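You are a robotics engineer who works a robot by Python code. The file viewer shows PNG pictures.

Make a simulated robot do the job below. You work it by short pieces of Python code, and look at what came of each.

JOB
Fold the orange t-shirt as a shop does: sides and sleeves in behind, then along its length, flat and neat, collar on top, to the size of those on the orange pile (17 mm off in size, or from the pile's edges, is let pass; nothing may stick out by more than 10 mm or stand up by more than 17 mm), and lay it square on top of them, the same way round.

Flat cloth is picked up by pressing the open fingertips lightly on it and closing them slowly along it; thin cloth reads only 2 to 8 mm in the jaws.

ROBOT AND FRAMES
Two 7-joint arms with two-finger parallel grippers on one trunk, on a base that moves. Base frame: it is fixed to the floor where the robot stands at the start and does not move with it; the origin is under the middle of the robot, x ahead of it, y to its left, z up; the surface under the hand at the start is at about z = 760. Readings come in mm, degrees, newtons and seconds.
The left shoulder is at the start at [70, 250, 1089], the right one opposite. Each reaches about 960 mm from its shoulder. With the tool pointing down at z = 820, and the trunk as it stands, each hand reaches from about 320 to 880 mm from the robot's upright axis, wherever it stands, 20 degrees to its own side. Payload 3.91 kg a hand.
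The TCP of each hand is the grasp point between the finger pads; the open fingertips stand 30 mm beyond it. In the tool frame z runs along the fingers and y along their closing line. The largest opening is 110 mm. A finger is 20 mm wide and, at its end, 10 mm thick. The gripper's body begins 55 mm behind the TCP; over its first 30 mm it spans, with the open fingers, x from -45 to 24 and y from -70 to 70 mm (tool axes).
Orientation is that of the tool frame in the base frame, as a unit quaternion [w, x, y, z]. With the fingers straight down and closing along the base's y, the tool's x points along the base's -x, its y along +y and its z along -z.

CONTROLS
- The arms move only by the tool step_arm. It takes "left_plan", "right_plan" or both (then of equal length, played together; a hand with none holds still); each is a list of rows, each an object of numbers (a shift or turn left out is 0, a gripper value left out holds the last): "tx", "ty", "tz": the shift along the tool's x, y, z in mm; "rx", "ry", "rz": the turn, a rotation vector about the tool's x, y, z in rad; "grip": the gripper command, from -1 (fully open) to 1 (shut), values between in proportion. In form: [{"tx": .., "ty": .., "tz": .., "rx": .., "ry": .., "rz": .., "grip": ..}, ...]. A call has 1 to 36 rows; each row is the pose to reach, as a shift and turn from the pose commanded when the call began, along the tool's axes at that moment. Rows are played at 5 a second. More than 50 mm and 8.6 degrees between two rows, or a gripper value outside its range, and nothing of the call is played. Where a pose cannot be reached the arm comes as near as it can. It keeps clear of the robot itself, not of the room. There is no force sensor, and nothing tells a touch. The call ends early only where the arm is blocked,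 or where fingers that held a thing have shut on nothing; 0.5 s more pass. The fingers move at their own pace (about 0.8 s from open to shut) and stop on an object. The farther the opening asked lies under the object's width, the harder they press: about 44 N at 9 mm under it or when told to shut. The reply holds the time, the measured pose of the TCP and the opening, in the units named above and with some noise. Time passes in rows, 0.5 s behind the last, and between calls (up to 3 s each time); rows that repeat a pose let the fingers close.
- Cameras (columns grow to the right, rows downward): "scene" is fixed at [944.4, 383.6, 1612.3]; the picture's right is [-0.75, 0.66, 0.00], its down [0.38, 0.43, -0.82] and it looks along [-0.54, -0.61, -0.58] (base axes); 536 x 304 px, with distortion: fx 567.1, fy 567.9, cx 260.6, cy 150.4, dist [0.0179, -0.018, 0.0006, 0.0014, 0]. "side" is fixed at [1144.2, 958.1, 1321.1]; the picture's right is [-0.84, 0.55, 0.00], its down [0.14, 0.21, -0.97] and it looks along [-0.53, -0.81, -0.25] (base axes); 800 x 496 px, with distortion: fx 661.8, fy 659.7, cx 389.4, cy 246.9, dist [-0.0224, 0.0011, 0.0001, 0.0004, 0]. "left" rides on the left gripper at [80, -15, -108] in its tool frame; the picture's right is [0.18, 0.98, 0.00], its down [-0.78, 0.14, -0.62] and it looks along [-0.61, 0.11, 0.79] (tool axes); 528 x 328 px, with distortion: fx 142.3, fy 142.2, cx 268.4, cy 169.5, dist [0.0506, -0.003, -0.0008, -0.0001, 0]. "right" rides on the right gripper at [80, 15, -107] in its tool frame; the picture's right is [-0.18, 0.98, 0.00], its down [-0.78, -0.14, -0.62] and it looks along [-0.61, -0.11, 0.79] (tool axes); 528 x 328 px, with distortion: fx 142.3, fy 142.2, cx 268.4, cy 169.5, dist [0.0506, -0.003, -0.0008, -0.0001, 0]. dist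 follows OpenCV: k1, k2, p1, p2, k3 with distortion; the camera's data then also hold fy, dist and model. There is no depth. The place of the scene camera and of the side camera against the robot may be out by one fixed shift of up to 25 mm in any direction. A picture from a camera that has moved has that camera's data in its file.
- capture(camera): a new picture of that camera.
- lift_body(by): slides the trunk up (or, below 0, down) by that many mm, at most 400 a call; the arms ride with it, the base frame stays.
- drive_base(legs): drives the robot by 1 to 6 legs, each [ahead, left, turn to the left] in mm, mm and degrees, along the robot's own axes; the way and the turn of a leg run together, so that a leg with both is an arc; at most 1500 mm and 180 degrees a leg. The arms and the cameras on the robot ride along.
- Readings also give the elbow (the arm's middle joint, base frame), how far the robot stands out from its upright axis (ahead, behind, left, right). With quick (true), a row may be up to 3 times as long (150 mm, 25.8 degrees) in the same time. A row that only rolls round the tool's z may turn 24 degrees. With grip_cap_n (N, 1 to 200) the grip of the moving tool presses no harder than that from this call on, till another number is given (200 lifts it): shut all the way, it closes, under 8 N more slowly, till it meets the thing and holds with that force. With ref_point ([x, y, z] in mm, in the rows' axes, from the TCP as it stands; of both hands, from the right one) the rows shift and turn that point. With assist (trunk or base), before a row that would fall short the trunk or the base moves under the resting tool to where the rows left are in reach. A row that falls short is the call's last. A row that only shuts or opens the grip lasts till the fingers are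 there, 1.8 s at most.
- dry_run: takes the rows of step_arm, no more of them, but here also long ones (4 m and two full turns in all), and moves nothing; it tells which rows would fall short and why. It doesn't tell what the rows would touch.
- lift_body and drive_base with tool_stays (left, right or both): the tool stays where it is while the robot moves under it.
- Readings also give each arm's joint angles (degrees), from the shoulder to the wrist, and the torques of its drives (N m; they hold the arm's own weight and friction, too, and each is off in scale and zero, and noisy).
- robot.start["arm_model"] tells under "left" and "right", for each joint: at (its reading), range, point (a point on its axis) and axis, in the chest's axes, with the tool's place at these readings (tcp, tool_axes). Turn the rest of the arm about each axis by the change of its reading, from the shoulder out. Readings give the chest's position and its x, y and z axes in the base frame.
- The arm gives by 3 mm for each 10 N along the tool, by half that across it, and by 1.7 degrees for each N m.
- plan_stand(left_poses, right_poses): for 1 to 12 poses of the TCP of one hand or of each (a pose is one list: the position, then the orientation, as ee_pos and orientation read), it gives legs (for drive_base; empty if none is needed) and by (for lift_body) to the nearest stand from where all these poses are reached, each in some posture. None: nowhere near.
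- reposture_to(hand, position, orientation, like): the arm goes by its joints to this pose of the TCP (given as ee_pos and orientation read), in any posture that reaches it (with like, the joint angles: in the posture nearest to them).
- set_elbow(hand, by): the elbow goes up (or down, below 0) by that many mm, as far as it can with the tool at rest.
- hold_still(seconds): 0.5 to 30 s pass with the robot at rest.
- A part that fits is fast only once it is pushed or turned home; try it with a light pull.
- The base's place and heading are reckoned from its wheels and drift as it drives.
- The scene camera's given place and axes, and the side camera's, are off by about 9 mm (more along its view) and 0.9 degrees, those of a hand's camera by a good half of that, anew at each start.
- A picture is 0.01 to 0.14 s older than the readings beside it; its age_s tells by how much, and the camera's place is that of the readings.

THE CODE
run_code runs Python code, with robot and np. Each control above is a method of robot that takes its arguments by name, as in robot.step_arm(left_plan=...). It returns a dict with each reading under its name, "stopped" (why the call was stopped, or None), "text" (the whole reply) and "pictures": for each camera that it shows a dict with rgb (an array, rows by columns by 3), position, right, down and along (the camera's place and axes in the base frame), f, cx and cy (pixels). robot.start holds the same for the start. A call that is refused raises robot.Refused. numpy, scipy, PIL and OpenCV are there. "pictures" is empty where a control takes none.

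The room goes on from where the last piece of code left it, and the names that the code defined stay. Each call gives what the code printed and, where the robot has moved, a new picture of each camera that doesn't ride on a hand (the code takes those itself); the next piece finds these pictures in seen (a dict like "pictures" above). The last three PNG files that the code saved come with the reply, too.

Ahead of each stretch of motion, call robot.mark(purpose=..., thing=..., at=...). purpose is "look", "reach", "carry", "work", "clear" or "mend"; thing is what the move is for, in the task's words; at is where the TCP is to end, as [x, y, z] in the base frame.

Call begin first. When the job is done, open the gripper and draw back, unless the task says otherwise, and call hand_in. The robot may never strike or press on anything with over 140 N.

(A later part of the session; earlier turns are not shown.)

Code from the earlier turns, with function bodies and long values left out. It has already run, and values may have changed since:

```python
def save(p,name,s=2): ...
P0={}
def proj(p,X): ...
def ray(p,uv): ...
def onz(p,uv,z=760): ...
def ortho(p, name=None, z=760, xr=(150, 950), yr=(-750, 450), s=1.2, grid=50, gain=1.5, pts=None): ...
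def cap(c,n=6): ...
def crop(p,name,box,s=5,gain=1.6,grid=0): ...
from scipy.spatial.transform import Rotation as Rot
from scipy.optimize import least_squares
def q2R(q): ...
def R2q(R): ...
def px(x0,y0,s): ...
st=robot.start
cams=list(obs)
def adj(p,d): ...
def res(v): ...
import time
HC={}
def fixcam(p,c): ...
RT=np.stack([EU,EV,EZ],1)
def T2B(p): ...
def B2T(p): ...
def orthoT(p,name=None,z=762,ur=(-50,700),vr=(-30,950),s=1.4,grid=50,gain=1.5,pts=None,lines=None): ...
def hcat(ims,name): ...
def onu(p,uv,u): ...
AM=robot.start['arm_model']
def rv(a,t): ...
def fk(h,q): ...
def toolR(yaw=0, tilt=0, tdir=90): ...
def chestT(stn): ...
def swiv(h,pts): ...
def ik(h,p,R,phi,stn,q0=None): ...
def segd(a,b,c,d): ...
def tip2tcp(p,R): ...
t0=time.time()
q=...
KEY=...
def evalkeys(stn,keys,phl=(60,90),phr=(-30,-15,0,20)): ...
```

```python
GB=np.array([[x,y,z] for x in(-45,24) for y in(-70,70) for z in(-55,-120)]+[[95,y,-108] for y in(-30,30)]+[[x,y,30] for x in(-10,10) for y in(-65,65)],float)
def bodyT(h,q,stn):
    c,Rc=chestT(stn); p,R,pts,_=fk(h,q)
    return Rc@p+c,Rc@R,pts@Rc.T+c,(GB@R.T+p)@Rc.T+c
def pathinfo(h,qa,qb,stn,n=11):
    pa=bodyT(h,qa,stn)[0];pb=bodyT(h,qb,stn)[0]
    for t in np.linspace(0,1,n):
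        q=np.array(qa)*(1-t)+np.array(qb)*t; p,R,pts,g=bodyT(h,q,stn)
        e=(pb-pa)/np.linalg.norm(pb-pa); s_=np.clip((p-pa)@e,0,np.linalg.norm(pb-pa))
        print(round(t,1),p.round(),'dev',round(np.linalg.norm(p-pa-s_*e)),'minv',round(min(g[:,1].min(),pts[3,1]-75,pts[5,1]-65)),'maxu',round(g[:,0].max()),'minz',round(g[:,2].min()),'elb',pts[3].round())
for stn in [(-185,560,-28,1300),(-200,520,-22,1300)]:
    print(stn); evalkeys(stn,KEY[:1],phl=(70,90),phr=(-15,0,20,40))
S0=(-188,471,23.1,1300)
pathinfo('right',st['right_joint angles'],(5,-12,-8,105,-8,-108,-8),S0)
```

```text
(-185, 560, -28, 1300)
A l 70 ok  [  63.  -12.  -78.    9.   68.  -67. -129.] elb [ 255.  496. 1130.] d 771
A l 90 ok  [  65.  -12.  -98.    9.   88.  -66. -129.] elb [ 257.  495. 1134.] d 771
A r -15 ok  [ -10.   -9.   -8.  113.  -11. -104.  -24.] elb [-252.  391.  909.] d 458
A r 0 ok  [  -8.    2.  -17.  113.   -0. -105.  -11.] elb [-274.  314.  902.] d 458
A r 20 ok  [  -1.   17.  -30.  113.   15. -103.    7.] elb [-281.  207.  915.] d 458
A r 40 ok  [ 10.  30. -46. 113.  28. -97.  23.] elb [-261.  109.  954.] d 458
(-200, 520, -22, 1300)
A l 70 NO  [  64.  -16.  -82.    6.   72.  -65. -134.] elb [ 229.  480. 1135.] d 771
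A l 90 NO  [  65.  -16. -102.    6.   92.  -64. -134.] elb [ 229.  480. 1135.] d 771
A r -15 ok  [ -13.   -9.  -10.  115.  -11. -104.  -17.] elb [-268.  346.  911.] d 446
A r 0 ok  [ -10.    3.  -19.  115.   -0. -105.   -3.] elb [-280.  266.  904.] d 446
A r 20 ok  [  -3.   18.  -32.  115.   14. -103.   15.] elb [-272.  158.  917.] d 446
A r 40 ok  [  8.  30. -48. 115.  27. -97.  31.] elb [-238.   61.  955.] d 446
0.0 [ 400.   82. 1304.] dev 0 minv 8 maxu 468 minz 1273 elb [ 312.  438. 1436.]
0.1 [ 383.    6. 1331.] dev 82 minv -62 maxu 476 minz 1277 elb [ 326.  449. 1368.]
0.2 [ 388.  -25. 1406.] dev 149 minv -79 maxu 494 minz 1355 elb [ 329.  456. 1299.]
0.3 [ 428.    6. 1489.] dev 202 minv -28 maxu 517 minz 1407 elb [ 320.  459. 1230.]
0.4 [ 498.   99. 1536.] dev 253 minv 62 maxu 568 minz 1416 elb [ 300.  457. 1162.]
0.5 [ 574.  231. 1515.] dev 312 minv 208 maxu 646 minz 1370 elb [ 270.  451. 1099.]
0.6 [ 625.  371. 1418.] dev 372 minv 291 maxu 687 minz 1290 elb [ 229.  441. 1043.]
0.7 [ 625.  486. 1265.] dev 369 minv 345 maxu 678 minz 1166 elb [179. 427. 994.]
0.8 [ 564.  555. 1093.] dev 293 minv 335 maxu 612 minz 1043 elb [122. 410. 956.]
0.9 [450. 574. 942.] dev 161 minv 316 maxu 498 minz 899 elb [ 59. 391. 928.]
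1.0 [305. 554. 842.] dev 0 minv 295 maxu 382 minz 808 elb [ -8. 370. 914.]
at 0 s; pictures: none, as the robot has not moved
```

```python
S1=(-188,471,23.1,1260)
def rob2T(p,stn):
    return np.r_[stn[0],stn[1],0]+rv([0,0,1],np.radians(stn[2]))@np.asarray(p,float)
R0=toolR(23.1)
qa,ok,Pp=ik('right',B2T(st['right_ee_pos']),R0,-96,S1,np.array(st['right_joint angles'])); print(qa,ok,Pp[3])
W=(25,-8,12,100,45,25,45)
pathinfo('right',qa,W,S1)
W2=(22,-8,12,100,65,55,50); print()
pathinfo('right',qa,W2,S1)
qb=(8,-2,-8,98,0,-92,-15); print()
pathinfo('right',W2,qb,S1)
```

```text
[ 95.9  -6.   92.6 111.1  85.   86.   75.2] True [ 331.9  445.7 1302.4]
0.0 [ 405.   83. 1088.] dev 0 minv 10 maxu 474 minz 1058 elb [ 332.  446. 1302.]
0.1 [ 395.   34. 1109.] dev 55 minv -35 maxu 479 minz 1065 elb [ 333.  448. 1256.]
0.2 [ 392.   -2. 1144.] dev 103 minv -70 maxu 489 minz 1092 elb [ 329.  448. 1209.]
0.3 [ 400.  -20. 1188.] dev 144 minv -82 maxu 504 minz 1134 elb [ 320.  447. 1163.]
0.4 [ 418.  -17. 1234.] dev 177 minv -69 maxu 521 minz 1185 elb [ 306.  443. 1119.]
0.5 [ 446.    7. 1275.] dev 204 minv -31 maxu 540 minz 1211 elb [ 287.  439. 1076.]
0.6 [ 480.   53. 1304.] dev 213 minv 19 maxu 558 minz 1223 elb [ 263.  432. 1036.]
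0.7 [ 516.  118. 1315.] dev 198 minv 74 maxu 586 minz 1224 elb [235. 424. 998.]
0.8 [ 548.  198. 1306.] dev 157 minv 151 maxu 620 minz 1187 elb [202. 414. 965.]
0.9 [ 570.  289. 1274.] dev 91 minv 244 maxu 641 minz 1137 elb [166. 403. 935.]
1.0 [ 575.  384. 1221.] dev 0 minv 315 maxu 643 minz 1079 elb [126. 390. 910.]

0.0 [ 405.   83. 1088.] dev 0 minv 10 maxu 474 minz 1058 elb [ 332.  446. 1302.]
0.1 [ 399.   44. 1105.] dev 43 minv -24 maxu 480 minz 1063 elb [ 333.  448. 1254.]
0.2 [ 399.   16. 1129.] dev 79 minv -52 maxu 490 minz 1079 elb [ 329.  448. 1205.]
0.3 [ 406.    3. 1158.] dev 107 minv -63 maxu 505 minz 1104 elb [ 319.  446. 1157.]
0.4 [ 420.    4. 1186.] dev 127 minv -55 maxu 522 minz 1133 elb [ 303.  442. 1111.]
0.5 [ 441.   21. 1210.] dev 141 minv -28 maxu 540 minz 1163 elb [ 283.  437. 1067.]
0.6 [ 466.   53. 1225.] dev 148 minv 15 maxu 555 minz 1168 elb [ 257.  429. 1025.]
0.7 [ 492.   98. 1228.] dev 138 minv 64 maxu 568 minz 1163 elb [226. 420. 988.]
0.8 [ 516.  155. 1216.] dev 111 minv 111 maxu 586 minz 1143 elb [191. 409. 954.]
0.9 [ 531.  221. 1190.] dev 65 minv 170 maxu 603 minz 1098 elb [152. 396. 925.]
1.0 [ 536.  293. 1149.] dev 0 minv 238 maxu 607 minz 1038 elb [109. 383. 901.]

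0.0 [ 536.  293. 1149.] dev 0 minv 238 maxu 607 minz 1038 elb [109. 383. 901.]
0.1 [ 556.  347. 1164.] dev 59 minv 298 maxu 625 minz 1031 elb [103. 376. 897.]
0.2 [ 570.  408. 1161.] dev 115 minv 295 maxu 634 minz 1023 elb [ 96. 370. 893.]
0.3 [ 575.  470. 1139.] dev 161 minv 288 maxu 636 minz 1015 elb [ 89. 363. 889.]
0.4 [ 572.  525. 1099.] dev 192 minv 281 maxu 630 minz 984 elb [ 82. 356. 885.]
0.5 [ 559.  569. 1044.] dev 203 minv 274 maxu 616 minz 946 elb [ 75. 349. 882.]
0.6 [538. 595. 981.] dev 195 minv 268 maxu 594 minz 901 elb [ 68. 343. 878.]
0.7 [508. 603. 915.] dev 166 minv 261 maxu 565 minz 867 elb [ 61. 336. 875.]
0.8 [472. 592. 854.] dev 121 minv 254 maxu 530 minz 813 elb [ 54. 329. 873.]
0.9 [431. 565. 804.] dev 63 minv 247 maxu 490 minz 770 elb [ 46. 322. 870.]
1.0 [387. 528. 770.] dev 0 minv 240 maxu 455 minz 735 elb [ 39. 315. 868.]
at 0 s; pictures: none, as the robot has not moved
```

```python
from scipy.interpolate import PchipInterpolator, CubicSpline
RD=np.eye(3); TD=np.zeros(3)      # odometry frame -> start frame
def O2T(p): return B2T(np.asarray(p,float)@RD.T+TD)
def T2O(p): return (T2B(p)-TD)@RD
def RO2T(R): return RT.T@RD@R
def RT2O(R): return RD.T@RT@R
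def s2pose(s):
    R=toolR(s[3],np.hypot(s[4],s[5]),np.degrees(np.arctan2(s[5],s[4]))); return np.asarray(s[:3],float)-30*R[:,2],R
def pose2s(p,R,w,yaw0=0):
    z=R[:,2]; t=np.degrees(np.arccos(np.clip(-z[2],-1,1))); a=np.arctan2(z[1],z[0])
    Y=toolR(0,t,np.degrees(a)).T@R; yaw=-np.degrees(np.arctan2(Y[1,0],Y[0,0])); yaw=yaw0+((yaw-yaw0+180)%360-180)
    return np.r_[p+30*z,yaw,t*np.cos(a),t*np.sin(a),w]
LAST=robot.start; CMD={}; GW={'left':110.,'right':110.}; YW={'left':0,'right':0}
def meas(h,r=None):
    r=r or LAST; return pose2s(O2T(r[h+'_ee_pos']),RO2T(q2R(r[h+'_orientation'])),r[h+'_width'],YW[h])
def sync(hs=('left','right')):
    for h in hs:
        s=meas(h); s[6]=GW[h]; CMD[h]=s; YW[h]=s[3]
def stance(r=None):
    r=r or LAST; x,y,hd=r['robot x, y, heading']; p=O2T([x,y,0]); d=RO2T(rv([0,0,1],np.radians(hd)))[:,0]
    return (p[0],p[1],np.degrees(np.arctan2(d[1],d[0])),r['chest position'][2])
def report(r=None):
    global LAST
    if r is not None: LAST=r
    r=LAST; print('t',r['time_s'],'stopped',r['stopped'],'stance',np.array(stance()))
    for h in('left','right'):
        print(h,'tip',meas(h),'cmd',CMD.get(h),'\n   q',np.array(r[h+'_joint angles']),'elb',O2T(r[h+'_elbow']),'phi',round(swiv(h,fk(h,r[h+'_joint angles'])[2])),'tq',np.array(r[h+'_joint torques']))
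def rows(h,S):
    p0,R0=s2pose(CMD[h]); o=[]
    for s in S:
        p,R=s2pose(s); t=R0.T@(p-p0); w=Rot.from_matrix(R0.T@R).as_rotvec()
        o.append(dict(tx=float(t[0]),ty=float(t[1]),tz=float(t[2]),rx=float(w[0]),ry=float(w[1]),rz=float(w[2]),grip=float(np.clip(1-2*s[6]/110,-1,1))))
    return o
def traj(h,keys,n,ts=None,ease=True,start=None):
    K=np.array([CMD[h] if start is None else start]+[list(k) for k in keys],float)
    ts=np.linspace(0,1,len(K)) if ts is None else np.r_[0,ts]
    t=np.arange(1,n+1)/n
    if ease: t=0.45*t+0.55*(3*t*t-2*t**3)
    return PchipInterpolator(ts,K)(t)
def check(h,S):
    P=[s2pose(s) for s in [CMD[h]]+list(S)]
    return round(max(np.linalg.norm(a[0]-b[0]) for a,b in zip(P,P[1:])),1),round(max(np.degrees(Rot.from_matrix(a[1].T@b[1]).magnitude()) for a,b in zip(P,P[1:])),1)
def plans(L,R):
    kw={}
    if L is not None: kw['left_plan']=rows('left',L)
    if R is not None: kw['right_plan']=rows('right',R)
    return kw
def dry(L=None,R=None):
    print([check(h,S) for h,S in(('left',L),('right',R)) if S is not None],robot.dry_run(**plans(L,R))['text'])
def go(L=None,R=None,quiet=False,**kw):
    global LAST
    r=robot.step_arm(**plans(L,R),**kw); LAST=r
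    for h,S in(('left',L),('right',R)):
        if S is not None: CMD[h]=np.array(S[-1],float); GW[h]=S[-1][6]; YW[h]=S[-1][3]
    if r['stopped']: print('STOPPED',r['text'])
    if not quiet: report()
    return r
def mark(p,t,h,s): robot.mark(purpose=p,thing=t,at=[float(round(x)) for x in T2O(s2pose(s)[0])])
sync(); report()
L=traj('left',[[430,770,960,-131,0,0,50]],26); R=traj('right',[[430,290,900,23,15,0,50]],26)
dry(L,R)
```

```text
t 0.0 stopped None stance [-190.   468.5   23.1 1089. ]
left tip [288.  633.6 970.7  23.4  -0.2   0.2 109.9] cmd [288.  633.6 970.7  23.4  -0.2   0.2 110. ] 
   q [ 98.5  14.1 -84.1 100.1  99.4 -96.4  87.2] elb [ 103.4  953.2 1149.2] phi 91 tq [17.6  1.   6.4  0.2 -0.3 -0.2 -0. ]
right tip [ 405.3   83.3 1058.3   23.2    0.4   -0.1  109.9] cmd [ 405.3   83.3 1058.3   23.2    0.4   -0.1  110. ] 
   q [108.9  -6.   78.1 105.   68.7  97.8  77.6] elb [ 311.9  438.7 1222.1] phi -96 tq [24.1 -3.  -9.9 -4.7  0.4  0.   0. ]
[(np.float64(9.7), np.float64(7.6)), (np.float64(12.8), np.float64(0.7))] right hand would fall short: row 19, 20, 21, 22, 23, 24, 25, 26 (row 19: the arm would meet the robot's body; short by 10.0 mm and 1.0 degrees; another posture of the arm reaches the last pose; with assist the robot looks for a place from which the rows are in reach)
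at 0 s; pictures: scene, side
```

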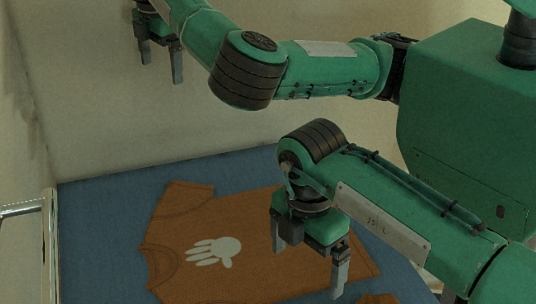

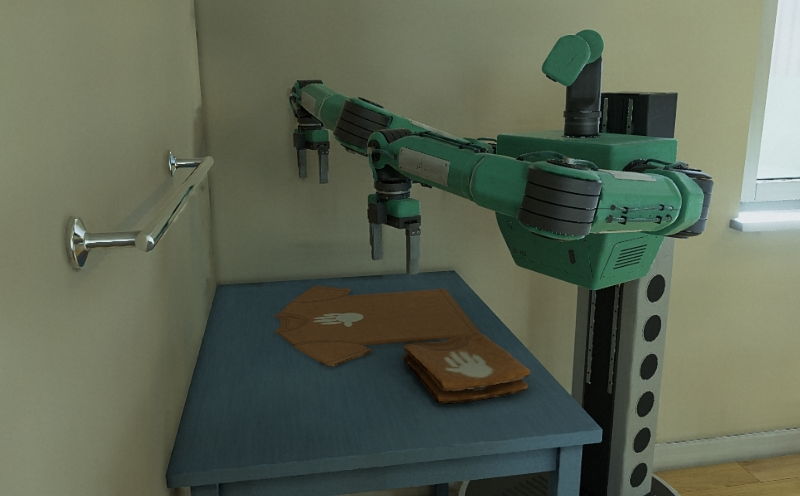

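```python
def pathsum(h,qa,qb,stn,n=13):
    B=[bodyT(h,np.array(qa)*(1-t)+np.array(qb)*t,stn) for t in np.linspace(0,1,n)]
    pa,pb=B[0][0],B[-1][0]; Ln=np.linalg.norm(pb-pa); e=(pb-pa)/Ln
    dev=max(np.linalg.norm(b[0]-pa-np.clip((b[0]-pa)@e,0,Ln)*e) for b in B)
    return np.array([dev,min(min(b[3][:,1].min(),b[2][3,1]-75,b[2][5,1]-65) for b in B),max(b[3][:,0].max() for b in B),min(b[3][:,2].min() for b in B),max(b[3][:,1].max() for b in B)])
S1=(-190,468.5,23.1,1260)
out=[]
for sa in ([480,230,930,23,0,0],[480,230,930,23,25,10],[500,230,930,23,25,-25],[520,230,930,23,45,-20],[520,260,900,23,40,-35]):
  for phi in (-96,-70):
    p,R=s2pose(sa); qa,ok,Pp=ik('right',p,R,phi,S1,np.array([90,-6,80,90,90,80,75.]))
    for sb in ([300,400,860,23,20,8],[350,420,880,23,40,15],[420,420,900,23,50,20]):
        p,R=s2pose(sb); qb,ok2,_=ik('right',p,R,0,S1)
        print(sa,phi,ok,qa.round(),sb,ok2,qb.round(),pathsum('right',qa,qb,S1).round())
```

```text
[480, 230, 930, 23, 0, 0] -96 True [ 86. -20. 102. 101.  96.  78.  98.] [300, 400, 860, 23, 20, 8] True [  -8.   -0.    1.  134.   -0. -105.   -1.] [366. -64. 598. 856. 476.]
[480, 230, 930, 23, 0, 0] -96 True [ 86. -20. 102. 101.  96.  78.  98.] [350, 420, 880, 23, 40, 15] True [-13.  -0.   0. 134.  -2. -79.  -0.] [358. -62. 582. 871. 483.]
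[480, 230, 930, 23, 0, 0] -96 True [ 86. -20. 102. 101.  96.  78.  98.] [420, 420, 900, 23, 50, 20] True [ -8.  -1.   6. 128.   4. -66.  -6.] [346. -60. 596. 891. 482.]
[480, 230, 930, 23, 0, 0] -70 True [ 65. -20.  77. 101. 112.  98. 103.] [300, 400, 860, 23, 20, 8] True [  -8.   -0.    1.  134.   -0. -105.   -1.] [320.  -6. 590. 856. 495.]
[480, 230, 930, 23, 0, 0] -70 True [ 65. -20.  77. 101. 112.  98. 103.] [350, 420, 880, 23, 40, 15] True [-13.  -0.   0. 134.  -2. -79.  -0.] [305.  -6. 576. 871. 495.]
[480, 230, 930, 23, 0, 0] -70 True [ 65. -20.  77. 101. 112.  98. 103.] [420, 420, 900, 23, 50, 20] True [ -8.  -1.   6. 128.   4. -66.  -6.] [294.  -7. 588. 891. 482.]
[480, 230, 930, 23, 25, 10] -96 True [ 84. -21. 106. 116. 130.  81.  78.] [300, 400, 860, 23, 20, 8] True [  -8.   -0.    1.  134.   -0. -105.   -1.] [397. -82. 557. 856. 482.]
[480, 230, 930, 23, 25, 10] -96 True [ 84. -21. 106. 116. 130.  81.  78.] [350, 420, 880, 23, 40, 15] True [-13.  -0.   0. 134.  -2. -79.  -0.] [386. -78. 549. 871. 483.]
[480, 230, 930, 23, 25, 10] -96 True [ 84. -21. 106. 116. 130.  81.  78.] [420, 420, 900, 23, 50, 20] True [ -8.  -1.   6. 128.   4. -66.  -6.] [372. -76. 567. 891. 482.]
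[480, 230, 930, 23, 25, 10] -70 True [ 61. -23.  82. 116. 142.  96.  94.] [300, 400, 860, 23, 20, 8] True [  -8.   -0.    1.  134.   -0. -105.   -1.] [338. -28. 546. 856. 500.]
[480, 230, 930, 23, 25, 10] -70 True [ 61. -23.  82. 116. 142.  96.  94.] [350, 420, 880, 23, 40, 15] True [-13.  -0.   0. 134.  -2. -79.  -0.] [323. -28. 538. 871. 498.]
[480, 230, 930, 23, 25, 10] -70 True [ 61. -23.  82. 116. 142.  96.  94.] [420, 420, 900, 23, 50, 20] True [ -8.  -1.   6. 128.   4. -66.  -6.] [312. -28. 558. 891. 482.]
[500, 230, 930, 23, 25, -25] -96 False [100. -23. 125. 109. 111.  30.  81.] [300, 400, 860, 23, 20, 8] True [  -8.   -0.    1.  134.   -0. -105.   -1.] [382. -84. 577. 856. 469.]
[500, 230, 930, 23, 25, -25] -96 False [100. -23. 125. 109. 111.  30.  81.] [350, 420, 880, 23, 40, 15] True [-13.  -0.   0. 134.  -2. -79.  -0.] [378. -92. 571. 871. 483.]
[500, 230, 930, 23, 25, -25] -96 False [100. -23. 125. 109. 111.  30.  81.] [420, 420, 900, 23, 50, 20] True [ -8.  -1.   6. 128.   4. -66.  -6.] [366. -91. 588. 891. 482.]
[500, 230, 930, 23, 25, -25] -70 False [ 41. -23.  52. 108. -53. -83. -62.] [300, 400, 860, 23, 20, 8] True [  -8.   -0.    1.  134.   -0. -105.   -1.] [ 21. 155. 544. 856. 469.]
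[500, 230, 930, 23, 25, -25] -70 False [ 41. -23.  52. 108. -53. -83. -62.] [350, 420, 880, 23, 40, 15] True [-13.  -0.   0. 134.  -2. -79.  -0.] [ 22. 149. 544. 871. 483.]
[500, 230, 930, 23, 25, -25] -70 False [ 41. -23.  52. 108. -53. -83. -62.] [420, 420, 900, 23, 50, 20] True [ -8.  -1.   6. 128.   4. -66.  -6.] [ 31. 150. 545. 891. 482.]
[520, 230, 930, 23, 45, -20] -96 False [ 94. -23. 127. 116. 163.  44.  41.] [300, 400, 860, 23, 20, 8] True [  -8.   -0.    1.  134.   -0. -105.   -1.] [ 416. -100.  551.  856.  479.]
[520, 230, 930, 23, 45, -20] -96 False [ 94. -23. 127. 116. 163.  44.  41.] [350, 420, 880, 23, 40, 15] True [-13.  -0.   0. 134.  -2. -79.  -0.] [ 405. -103.  550.  871.  483.]
[520, 230, 930, 23, 45, -20] -96 False [ 94. -23. 127. 116. 163.  44.  41.] [420, 420, 900, 23, 50, 20] True [ -8.  -1.   6. 128.   4. -66.  -6.] [ 388. -101.  569.  875.  482.]
[520, 230, 930, 23, 45, -20] -70 False [ 33. -23.  52. 114. -29. -71. -64.] [300, 400, 860, 23, 20, 8] True [  -8.   -0.    1.  134.   -0. -105.   -1.] [ 33. 156. 556. 856. 469.]
[520, 230, 930, 23, 45, -20] -70 False [ 33. -23.  52. 114. -29. -71. -64.] [350, 420, 880, 23, 40, 15] True [-13.  -0.   0. 134.  -2. -79.  -0.] [ 33. 156. 556. 871. 483.]
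[520, 230, 930, 23, 45, -20] -70 False [ 33. -23.  52. 114. -29. -71. -64.] [420, 420, 900, 23, 50, 20] True [ -8.  -1.   6. 128.   4. -66.  -6.] [ 37. 156. 556. 891. 482.]
[520, 260, 900, 23, 40, -35] -96 False [  98.  -23.  139.  107.   11.  -18. -172.] [300, 400, 860, 23, 20, 8] True [  -8.   -0.    1.  134.   -0. -105.   -1.] [276. -43. 564. 845. 469.]
[520, 260, 900, 23, 40, -35] -96 False [  98.  -23.  139.  107.   11.  -18. -172.] [350, 420, 880, 23, 40, 15] True [-13.  -0.   0. 134.  -2. -79.  -0.] [303. -65. 565. 845. 483.]
[520, 260, 900, 23, 40, -35] -96 False [  98.  -23.  139.  107.   11.  -18. -172.] [420, 420, 900, 23, 50, 20] True [ -8.  -1.   6. 128.   4. -66.  -6.] [303. -66. 583. 845. 482.]
[520, 260, 900, 23, 40, -35] -70 False [ 24. -23.  36. 105. -55. -63. -39.] [300, 400, 860, 23, 20, 8] True [  -8.   -0.    1.  134.   -0. -105.   -1.] [ 11. 178. 550. 849. 469.]
[520, 260, 900, 23, 40, -35] -70 False [ 24. -23.  36. 105. -55. -63. -39.] [350, 420, 880, 23, 40, 15] True [-13.  -0.   0. 134.  -2. -79.  -0.] [ 13. 166. 550. 849. 483.]
[520, 260, 900, 23, 40, -35] -70 False [ 24. -23.  36. 105. -55. -63. -39.] [420, 420, 900, 23, 50, 20] True [ -8.  -1.   6. 128.   4. -66.  -6.] [ 15. 182. 550. 849. 482.]
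at 0 s; pictures: none, as the robot has not moved
```

```python
from scipy.optimize import minimize
def bestW(qa,qb,stn,W0=(30,-8,15,100,60,40,40)):
    def cost(W):
        a=pathsum('right',qa,W,stn,7); b=pathsum('right',W,qb,stn,7)
        c=0
        for s in(a,b): c+=max(0,s[0]-165)**2+max(0,120-s[1])**2+max(0,s[2]-585)**2+max(0,850-s[3])**2
        c+=max(0,-12-W[1])**2*50
        return c+20*(np.linalg.norm(W-qa)+np.linalg.norm(W-qb))
    s=minimize(cost,np.array(W0,float),method='Powell',options=dict(maxfev=1500,xtol=.05,ftol=1e-3))
    return s.x
S1=(-190,468.5,23.1,1260)
sa=[500,230,1130,23,0,0]; p,R=s2pose(sa); qa,ok,Pp=ik('right',p,R,-90,S1,np.array([90,-6,80,90,90,80,75.])); print(qa,ok)
sb=[370,440,880,23,35,15]; p,R=s2pose(sb); qb,ok,_=ik('right',p,R,0,S1); print(qb,ok)
W=bestW(qa,qb,S1); print(W,pathsum('right',qa,W,S1),pathsum('right',W,qb,S1),bodyT('right',W,S1)[0])
L=traj('left',[[430,770,900,-131,0,0,50]],26); R=traj('right',[[500,230,960,23,0,0,50]],26)
dry(L,R)
```

```text
[ 96.8 -19.7  85.4  97.9  82.5  96.  101.2] True
[ -5.8  -0.   -0.5 129.9  -0.3 -86.3   0.6] True
[ 68.3 -12.6  -4.3  83.6  64.9  79.5  61. ] [ 142.4  112.4  588.9 1130.   574.7] [166.  184.5 587.3 873.7 631.1] [ 488.1  434.4 1521.3]
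[(np.float64(10.2), np.float64(7.6)), (np.float64(9.8), np.float64(0.0))] every row is in reach
at 0 s; pictures: scene, side
```

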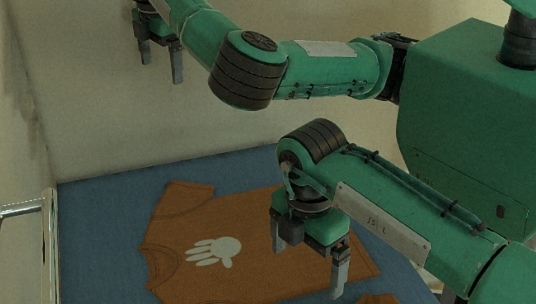

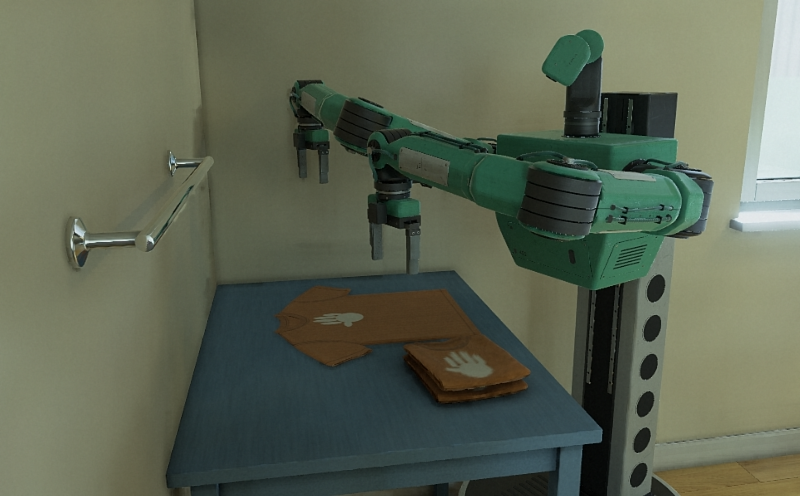

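```python
def plen(h,qa,qb,stn,n=7):
    P=np.array([bodyT(h,np.array(qa)*(1-t)+np.array(qb)*t,stn)[0] for t in np.linspace(0,1,n)]); return np.linalg.norm(np.diff(P,axis=0),axis=1).sum()
def bestW(qa,qb,stn,W0=(15,-8,25,80,60,20,40)):
    def cost(W):
        a=pathsum('right',qa,W,stn,7); b=pathsum('right',W,qb,stn,7)
        c=0
        for s in(a,b): c+=max(0,s[0]-165)**2+max(0,90-s[1])**2+max(0,s[2]-590)**2+max(0,840-s[3])**2
        c+=max(0,-14-W[1])**2*50
        return c+2*(np.linalg.norm(W-qa)+np.linalg.norm(W-qb))+2*(plen('right',qa,W,stn)+plen('right',W,qb,stn))
    s=minimize(cost,np.array(W0,float),method='BFGS',options=dict(maxiter=60,eps=.02))
    return s.x
for sa,phi in (([490,225,900,23,0,0],-85),([490,225,900,23,0,0],-50),([470,225,900,23,0,0],-30)):
    p,R=s2pose(sa); qa,ok,Pp=ik('right',p,R,phi,S1,np.array([60,-16,60,90,120,90,100.])); print(qa,ok)
    sb=[400,450,880,23,40,17]; p,R=s2pose(sb); qb,ok,_=ik('right',p,R,0,S1); print(qb,ok,pathsum('right',qa,qb,S1))
    W=bestW(qa,qb,S1); print(' W',W,pathsum('right',qa,W,S1),pathsum('right',W,qb,S1),bodyT('right',W,S1)[0],plen('right',qa,W,S1),plen('right',W,qb,S1))
```

```text
[ 74.9 -19.6  92.7  97.6 105.   84.4 101.1] True
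[ -4.6  -0.   -0.1 126.4  -0.1 -78.5   0.2] True [346.7 -39.5 619.4 873.1 512.7]
 W [ 14.1 -14.1  17.1  80.2  45.8  77.    6.1] [100.9  90.  580.4 839.5 444.2] [154.  187.9 590.  839.5 557.2] [474.8 305.3 955.3] 294.5891419178132 399.54192797563337
[ 49.4 -13.8  60.7  97.6 128.7 108.6 113.3] True
[ -4.6  -0.   -0.1 126.4  -0.1 -78.5   0.2] True [294.1  27.9 605.1 873.1 531.2]
 W [  6.6 -14.    5.8  86.6  60.   65.3  88.7] [ 41.1 124.8 566.7 839.6 504.2] [147.5 187.9 563.9 839.6 579.5] [472.2 367.2 920.6] 231.7426158696705 356.54417759970636
[  37.8   -9.8   48.5  102.3  -38.8 -115.   -58.8] False
[ -4.6  -0.   -0.1 126.4  -0.1 -78.5   0.2] True [ 33.3 152.9 538.8 871.9 512.7]
 W [ 12.2 -12.9  23.  121.3 -20.2 -94.9 -28.1] [  4.4 152.9 538.8 874.1 409.9] [ 15.1 187.9 479.4 873.1 512.7] [438.1 319.2 923.5] 101.1106156852299 141.7329214839714
at 0 s; pictures: none, as the robot has not moved
```

```python
L=traj('left',[[430,770,880,-131,0,0,50]],26); R=traj('right',[[495,230,920,23,0,0,50]],26)
dry(L,R)
mark('reach','orange t-shirt','right',R[-1])
go(L,R)
r=robot.lift_body(by=180,tool_stays='both'); report(r); print(r['text'][:300])
```

```text
[(np.float64(10.6), np.float64(7.6)), (np.float64(10.8), np.float64(0.0))] every row is in reach
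t 6.3 stopped None stance [-190.   468.5   23.1 1088. ]
left tip [ 428.5  770.8  880.8 -130.8   -0.1   -0.2   51. ] cmd [ 430.  770.  880. -131.    0.    0.   50.] 
   q [ 89.2  14.6 -86.2  71.6  88.2 -92.9 -97.1] elb [ 105.4  958.3 1083.8] phi 87 tq [20.7 -0.3  7.   1.7 -0.3 -0.3 -0.1]
right tip [493.5 230.5 921.5  23.1  -0.2  -0.1  51. ] cmd [495. 230. 920.  23.   0.   0.  50.] 
   q [ 95.8 -20.6  88.6 101.4  84.1  92.3  99.2] elb [ 274.7  530.6 1127. ] phi -92 tq [ 28.2  -1.8 -11.1  -1.5   0.4   0.1   0. ]
t 9.6 stopped None stance [-190.   468.5   23.1 1268. ]
left tip [ 428.7  769.9  880.3 -130.8   -0.2   -0.1   51. ] cmd [ 430.  770.  880. -131.    0.    0.   50.] 
   q [ 76.8  12.4 -93.4  65.7  80.7 -79.  -99.5] elb [ 104.5  940.7 1176.9] phi 89 tq [21.2 -0.3  6.   2.6 -0.3 -0.3 -0.1]
right tip [493.5 229.9 920.5  23.2  -0.3   0.   51. ] cmd [495. 230. 920.  23.   0.   0.  50.] 
   q [ 82.4 -19.5  99.3  98.9  99.2  79.5  99.2] elb [ 278.4  524.6 1213.9] phi -93 tq [ 28.1  -1.1 -10.7   1.9   0.3   0.1   0. ]
time_s: 9.6
left_ee_pos: [684.9, 31.4, 910.3]
left_orientation: [0.0, 0.974, 0.225, -0.002]
left_width: 51.0
left_joint angles: [76.8, 12.4, -93.4, 65.7, 80.7, -79.0, -99.5]
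left_joint torques: [21.19, -0.32, 6.03, 2.56, -0.27, -0.27, -0.06]
left_elbow: [454.0, 316.1, 1176.9]
right_ee_pos: [531.7, -
at 10 s; pictures: scene, side
```

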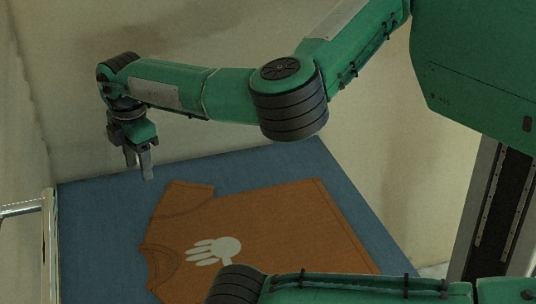

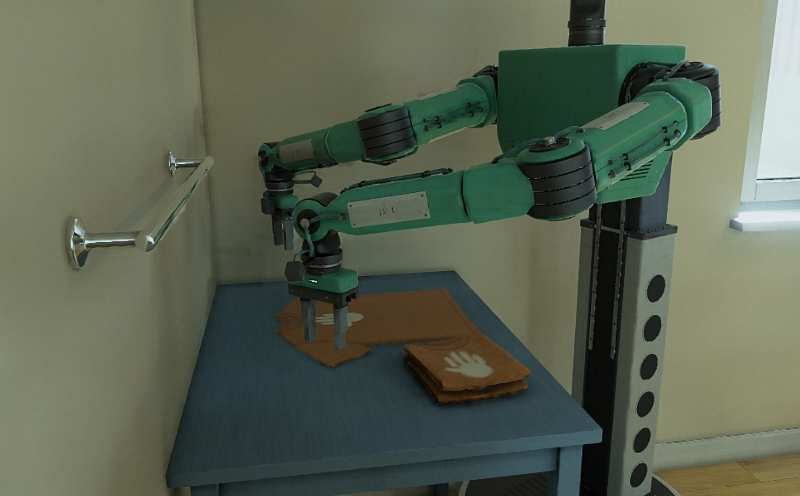

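```python
def capT(c,n=6):
    p=cap(c,n)
    if c in HC:
        p=dict(p); p['position']=RD@p['position']+TD
        for k in('right','down','along'): p[k]=RD@p[k]
    return fixcam(p,c)
C1={c:capT(c) for c in cams}
S1=stance(); qa=np.array(LAST['right_joint angles'])
sb=[400,440,885,23,40,17]; p,R=s2pose(sb); qb,ok,_=ik('right',p,R,0,S1); print(qb,ok)
W=bestW(qa,qb,S1,W0=(14,-14,17,82,50,70,40)); print(W); pathinfo('right',qa,W,S1); pathinfo('right',W,qb,S1)
crop(C1['left'],'a.png',(0,0,528,328),3); crop(C1['right'],'b.png',(0,0,528,328),3)
orthoT(C1['scene'],'c.png',ur=(0,620),vr=(-50,650),s=1.8)
```

```text
[ -5.4  -0.2   1.6 126.6   1.1 -78.   -1.3] True
[ 16.9 -14.3  20.1  75.8  43.4  85.5   4.8]
0.0 [489. 226. 956.] dev 0 minv 152 maxu 558 minz 926 elb [ 277.  522. 1216.]
0.1 [482. 190. 957.] dev 37 minv 127 maxu 570 minz 920 elb [ 272.  516. 1176.]
0.2 [477. 161. 964.] dev 66 minv 103 maxu 579 minz 925 elb [ 263.  508. 1136.]
0.3 [475. 142. 973.] dev 87 minv 90 maxu 582 minz 941 elb [ 250.  499. 1098.]
0.4 [475. 132. 985.] dev 99 minv 88 maxu 578 minz 950 elb [ 233.  489. 1061.]
0.5 [478. 134. 995.] dev 100 minv 96 maxu 580 minz 952 elb [ 212.  477. 1027.]
0.6 [ 481.  147. 1001.] dev 91 minv 112 maxu 580 minz 944 elb [188. 465. 995.]
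0.7 [ 484.  171. 1002.] dev 72 minv 136 maxu 589 minz 925 elb [160. 451. 966.]
0.8 [485. 205. 996.] dev 45 minv 166 maxu 588 minz 898 elb [129. 436. 941.]
0.9 [479. 248. 981.] dev 24 minv 200 maxu 570 minz 868 elb [ 95. 420. 919.]
1.0 [464. 297. 957.] dev 0 minv 240 maxu 536 minz 840 elb [ 59. 403. 902.]
0.0 [464. 297. 957.] dev 0 minv 240 maxu 536 minz 840 elb [ 59. 403. 902.]
0.1 [500. 308. 987.] dev 48 minv 248 maxu 541 minz 862 elb [ 50. 390. 895.]
0.2 [ 527.  332. 1011.] dev 90 minv 272 maxu 566 minz 882 elb [ 40. 376. 889.]
0.3 [ 543.  365. 1025.] dev 124 minv 287 maxu 588 minz 899 elb [ 31. 362. 884.]
0.4 [ 549.  399. 1027.] dev 148 minv 273 maxu 596 minz 897 elb [ 21. 348. 880.]
0.5 [ 543.  431. 1018.] dev 158 minv 259 maxu 592 minz 892 elb [ 10. 334. 876.]
0.6 [527. 454. 999.] dev 153 minv 244 maxu 577 minz 887 elb [ -0. 319. 873.]
0.7 [502. 467. 975.] dev 133 minv 230 maxu 554 minz 885 elb [-11. 305. 870.]
0.8 [469. 467. 948.] dev 99 minv 215 maxu 522 minz 890 elb [-21. 290. 869.]
0.9 [428. 455. 925.] dev 54 minv 201 maxu 481 minz 894 elb [-32. 276. 868.]
1.0 [381. 432. 907.] dev 0 minv 186 maxu 432 minz 878 elb [-43. 261. 869.]
at 10 s; pictures: a.png, b.png, c.png
```

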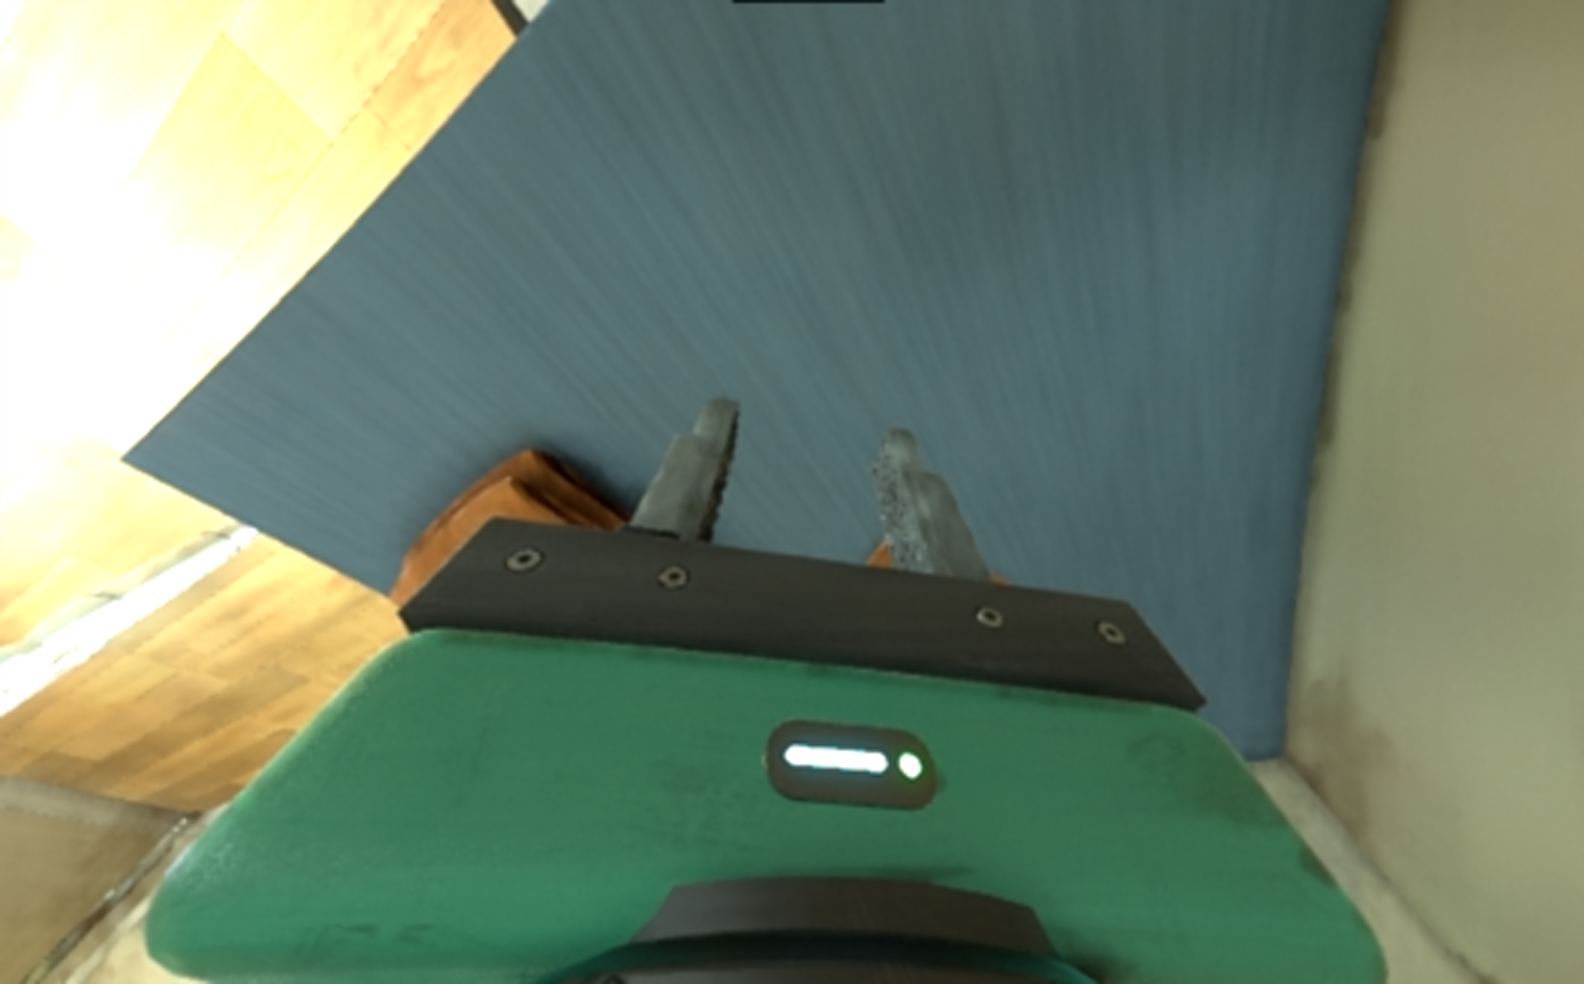

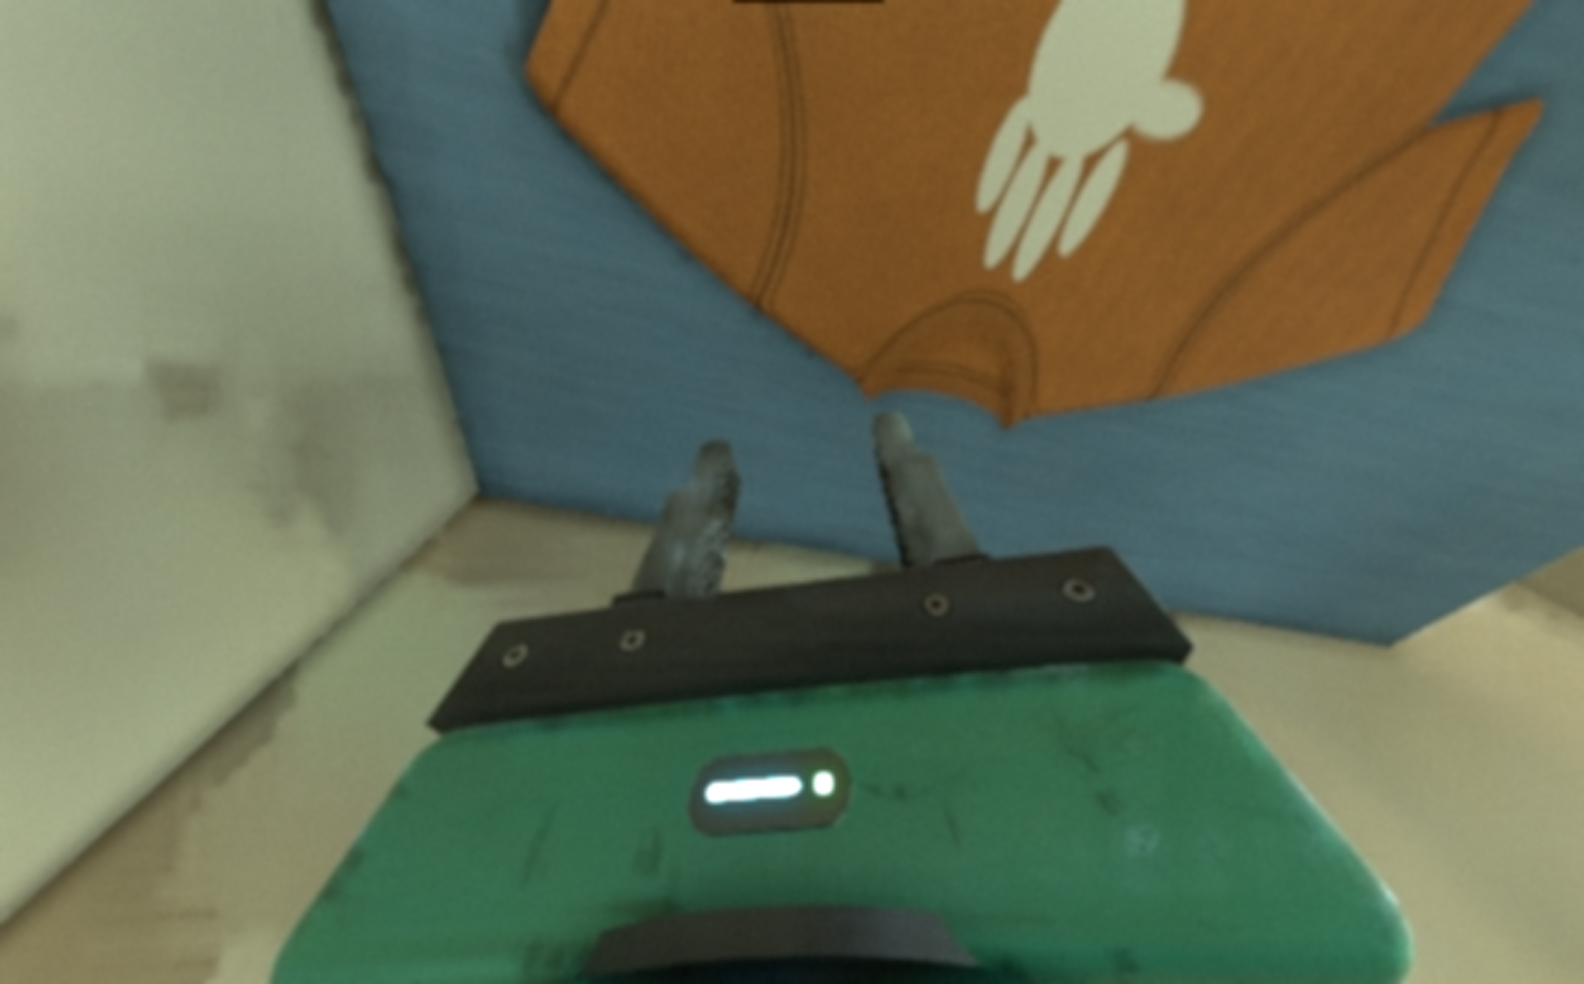

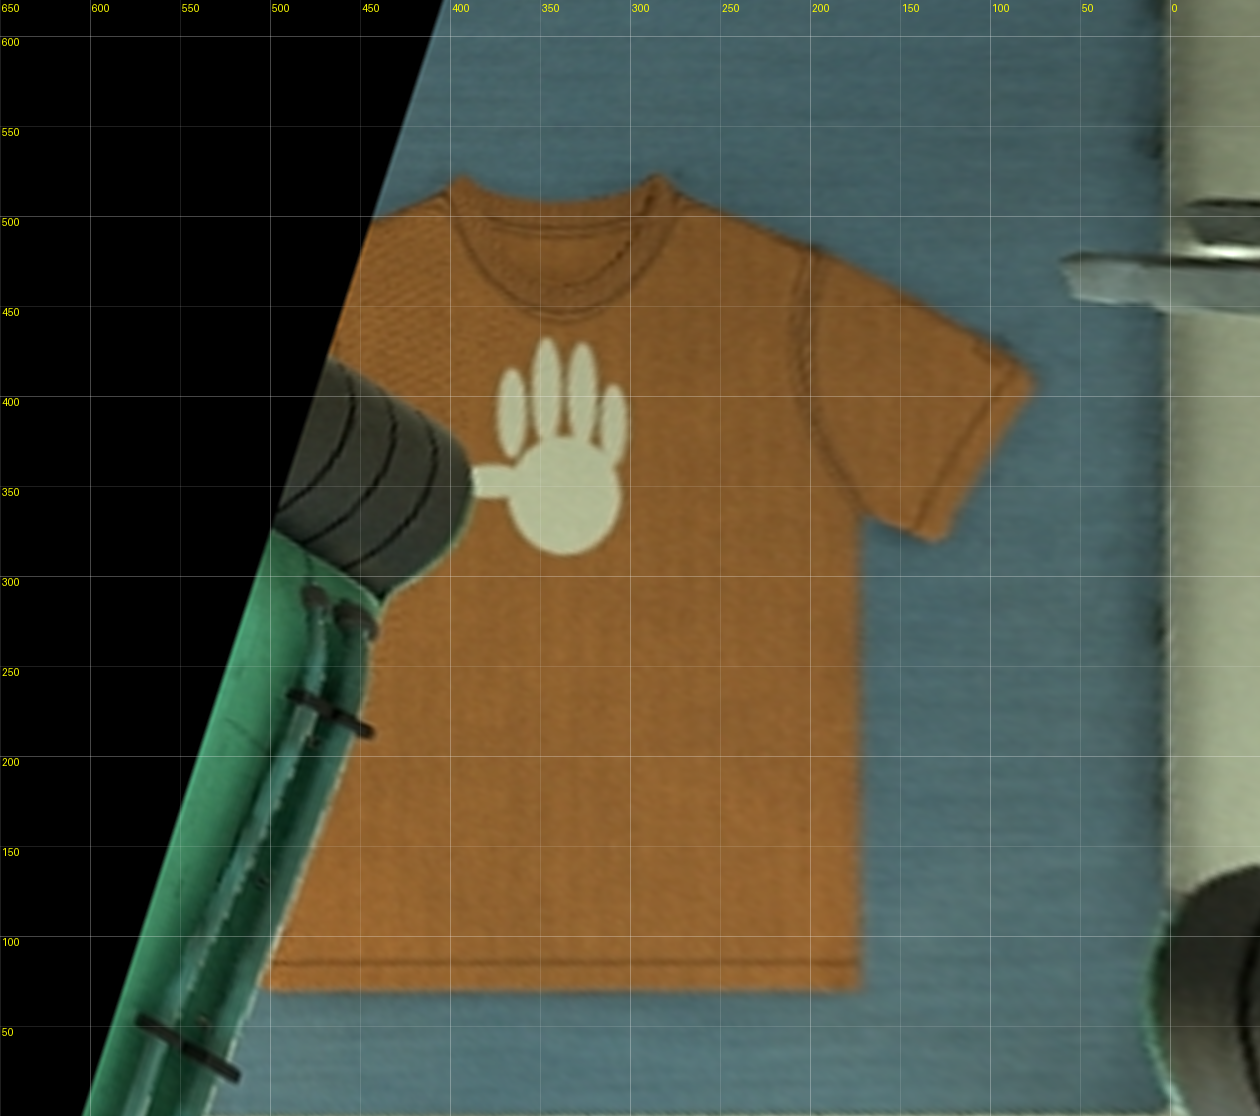

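```python
def repost(h,q):
    p,R,_,_=bodyT(h,q,stance())
    r=robot.reposture_to(hand=h,position=[float(x) for x in T2O(p)],orientation=[float(x) for x in R2q(RT2O(R))],like=[float(x) for x in q])
    report(r); sync([h]); return r
W=np.array([17,-13.5,20,77,45,82,8.])
print(pathsum('right',qa,W,S1),pathsum('right',W,qb,S1))
mark('reach','orange t-shirt','right',sb+[50])
r=repost('right',W)
q=np.array(r['right_joint angles'])
if r['stopped'] is None and np.abs(q-W).max()<12:
    print(pathsum('right',q,qb,S1))
    r=repost('right',qb)
```

```text
[107.8  81.7 591.6 844.5 428.6] [156.2 186.2 599.6 844.5 540.7]
Traceback (most recent call last):
  File "code19", line 9, in <module>
    r=repost('right',W)
  File "code19", line 4, in repost
    r=robot.reposture_to(hand=h,position=[float(x) for x in T2O(p)],orientation=[float(x) for x in R2q(RT2O(R))],like=[float(x) for x in q])
Refused: it found no way there; nothing moved
at 10 s; pictures: scene, side
```

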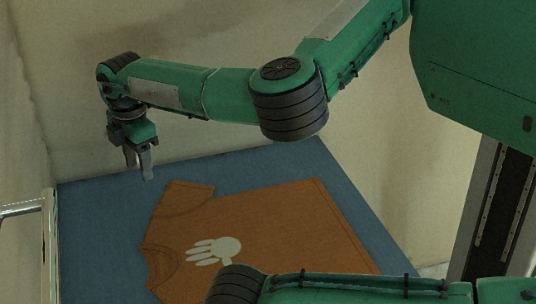

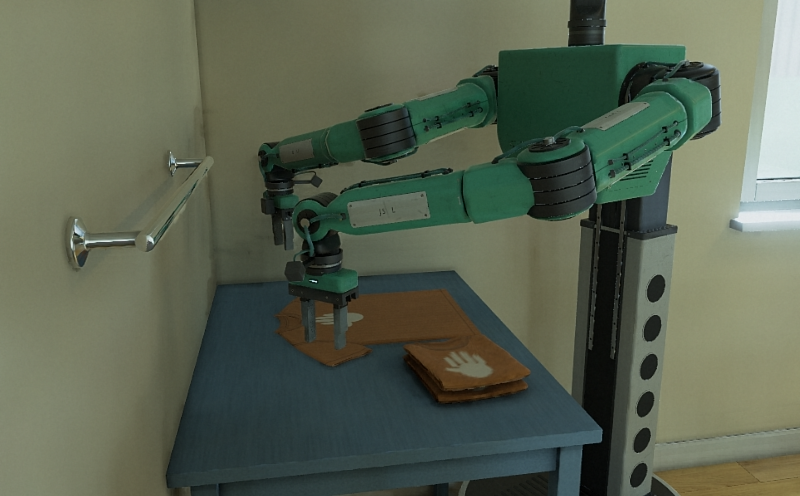

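```python
def drive_to(u,v,hd,**kw):
    s=stance(); d=rv([0,0,1],-np.radians(s[2]))@[u-s[0],v-s[1],0]; th=np.radians(hd-s[2])
    if abs(th)>1e-3:
        M=np.array([[np.sin(th),-(1-np.cos(th))],[1-np.cos(th),np.sin(th)]])/th; d=np.linalg.solve(M,d[:2])
    leg=[float(d[0]),float(d[1]),float(np.degrees(th))]; print('leg',leg)
    r=robot.drive_base(legs=[leg],**kw); report(r); sync(); return r
r=drive_to(-200,585,23.1)
S1=stance(); qa=np.array(LAST['right_joint angles'])
sb=[390,555,885,23,40,17]; p,R=s2pose(sb); qb,ok,_=ik('right',p,R,0,S1); print(qb,ok)
for W in ([17,-2,15,80,45,70,20.],[17,0,10,80,45,60,20.],[15,2,5,82,45,55,20.]):
    print(pathsum('right',qa,W,S1),pathsum('right',W,qb,S1))
```

```text
leg [36.535192316255966, 111.04649042343951, 0.0]
t 11.4 stopped None stance [-198.   590.    22.9 1267.8]
left tip [ 419.3  887.9  880.7 -130.8   -0.2   -0.1   51. ] cmd [ 430.  770.  880. -131.    0.    0.   50.] 
   q [ 76.8  12.4 -93.4  65.7  80.6 -79.  -99.4] elb [  94.5 1058.1 1177.1] phi 89 tq [20.6 -0.8  6.4  2.6 -0.3 -0.2  0.1]
right tip [484.4 347.8 921.2  23.2  -0.3   0.   51. ] cmd [495. 230. 920.  23.   0.   0.  50.] 
   q [ 82.4 -19.6  99.3  99.   99.1  79.6  99.2] elb [ 268.3  642.1 1215.1] phi -93 tq [ 28.4  -0.5 -10.5   1.7   0.5   0.1  -0. ]
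[ -5.9  -0.3   2.3 127.1   1.7 -78.   -2.1] True
[182.3 141.7 599.  895.2 518. ] [137.8 306.2 612.9 878.1 652.6]
[208.5 136.1 623.5 906.6 561.4] [120.2 306.2 626.7 878.1 663.5]
[228.3 129.4 635.5 907.7 591.4] [110.7 306.2 622.4 878.1 674.5]
at 11 s; pictures: scene, side
```

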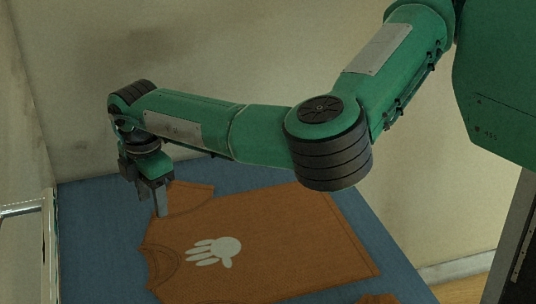

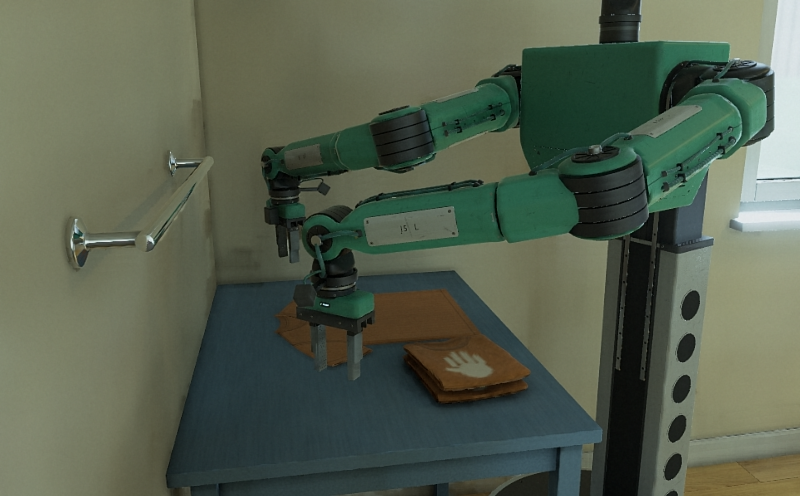

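```python
def bestW(qa,qb,stn,W0,j2min):
    def cost(W):
        a=pathsum('right',qa,W,stn,7); b=pathsum('right',W,qb,stn,7)
        c=0
        for s in(a,b): c+=max(0,s[0]-165)**2+max(0,90-s[1])**2+max(0,s[2]-600)**2+max(0,865-s[3])**2
        c+=max(0,j2min-W[1])**2*200
        return c+2*(np.linalg.norm(W-qa)+np.linalg.norm(W-qb))+2*(plen('right',qa,W,stn)+plen('right',W,qb,stn))
    return minimize(cost,np.array(W0,float),method='BFGS',options=dict(maxiter=60,eps=.02)).x
for j2 in (0,6):
    W=bestW(qa,qb,S1,(17,j2,15,80,45,80,20),j2); print(W,pathsum('right',qa,W,S1),pathsum('right',W,qb,S1),bodyT('right',W,S1)[0],bodyT('right',W,S1)[1][:,2]*10)
```

```text
[14.3 -0.  18.4 76.8 40.1 81.8 20.6] [154.6 132.7 584.  864.5 466.3] [151.1 269.1 600.4 864.5 638.3] [ 481.3  332.6 1004.8] [ 1.9 -6.8  7.1]
[11.3  5.9 15.1 76.2 46.3 93.4 72.7] [132.1 109.2 569.3 864.2 441.4] [165.2 258.3 599.3 864.2 640.2] [446.8 295.2 993.8] [ 0.4 -6.9  7.2]
at 11 s; pictures: none, as the robot has not moved
```

```python
def maxz(qa,qb,stn): return max(bodyT('right',np.array(qa)*(1-t)+np.array(qb)*t,stn)[1][2,2] for t in np.linspace(0,1,6))
def bestW(qa,qb,stn,W0,j2min):
    def cost(W):
        a=pathsum('right',qa,W,stn,7); b=pathsum('right',W,qb,stn,7)
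        c=0
        for s in(a,b): c+=max(0,s[0]-170)**2+max(0,90-s[1])**2+max(0,s[2]-610)**2+max(0,860-s[3])**2
        c+=max(0,j2min-W[1])**2*200+1500*max(0,maxz(qa,W,stn),maxz(W,qb,stn))
        return c+2*(np.linalg.norm(W-qa)+np.linalg.norm(W-qb))+1*(plen('right',qa,W,stn)+plen('right',W,qb,stn))
    return minimize(cost,np.array(W0,float),method='BFGS',options=dict(maxiter=60,eps=.02)).x
for W0 in ((10,0,25,95,110,60,80),(0,0,10,105,100,20,70)):
    W=bestW(qa,qb,S1,W0,0); print(W,pathsum('right',qa,W,S1),pathsum('right',W,qb,S1),bodyT('right',W,S1)[0],bodyT('right',W,S1)[1][:,2]*10,maxz(qa,W,S1),maxz(W,qb,S1),plen('right',qa,W,S1),plen('right',W,qb,S1))
```

```text
[  4.6  -0.1  29.1  94.6 107.4  30.3  68.5] [148.4  88.5 610.8 859.2 427.3] [139.9 178.7 601.5 859.2 645.7] [536.9 249.4 902.2] [ 8.2 -5.7 -0.4] -0.03515103322882726 0.23961051659139795 392.71780886021713 492.95322372875427
[  2.1   0.   26.8  96.5 107.8  26.9  69.3] [171.8  88.2 610.6 859.4 427.3] [130.4 202.7 590.7 859.4 647.9] [532.5 274.1 904. ] [ 8.7 -4.9 -0.1] -0.009349704254774105 0.2353020125890767 423.6129163800823 462.73110760740775
at 11 s; pictures: none, as the robot has not moved
```

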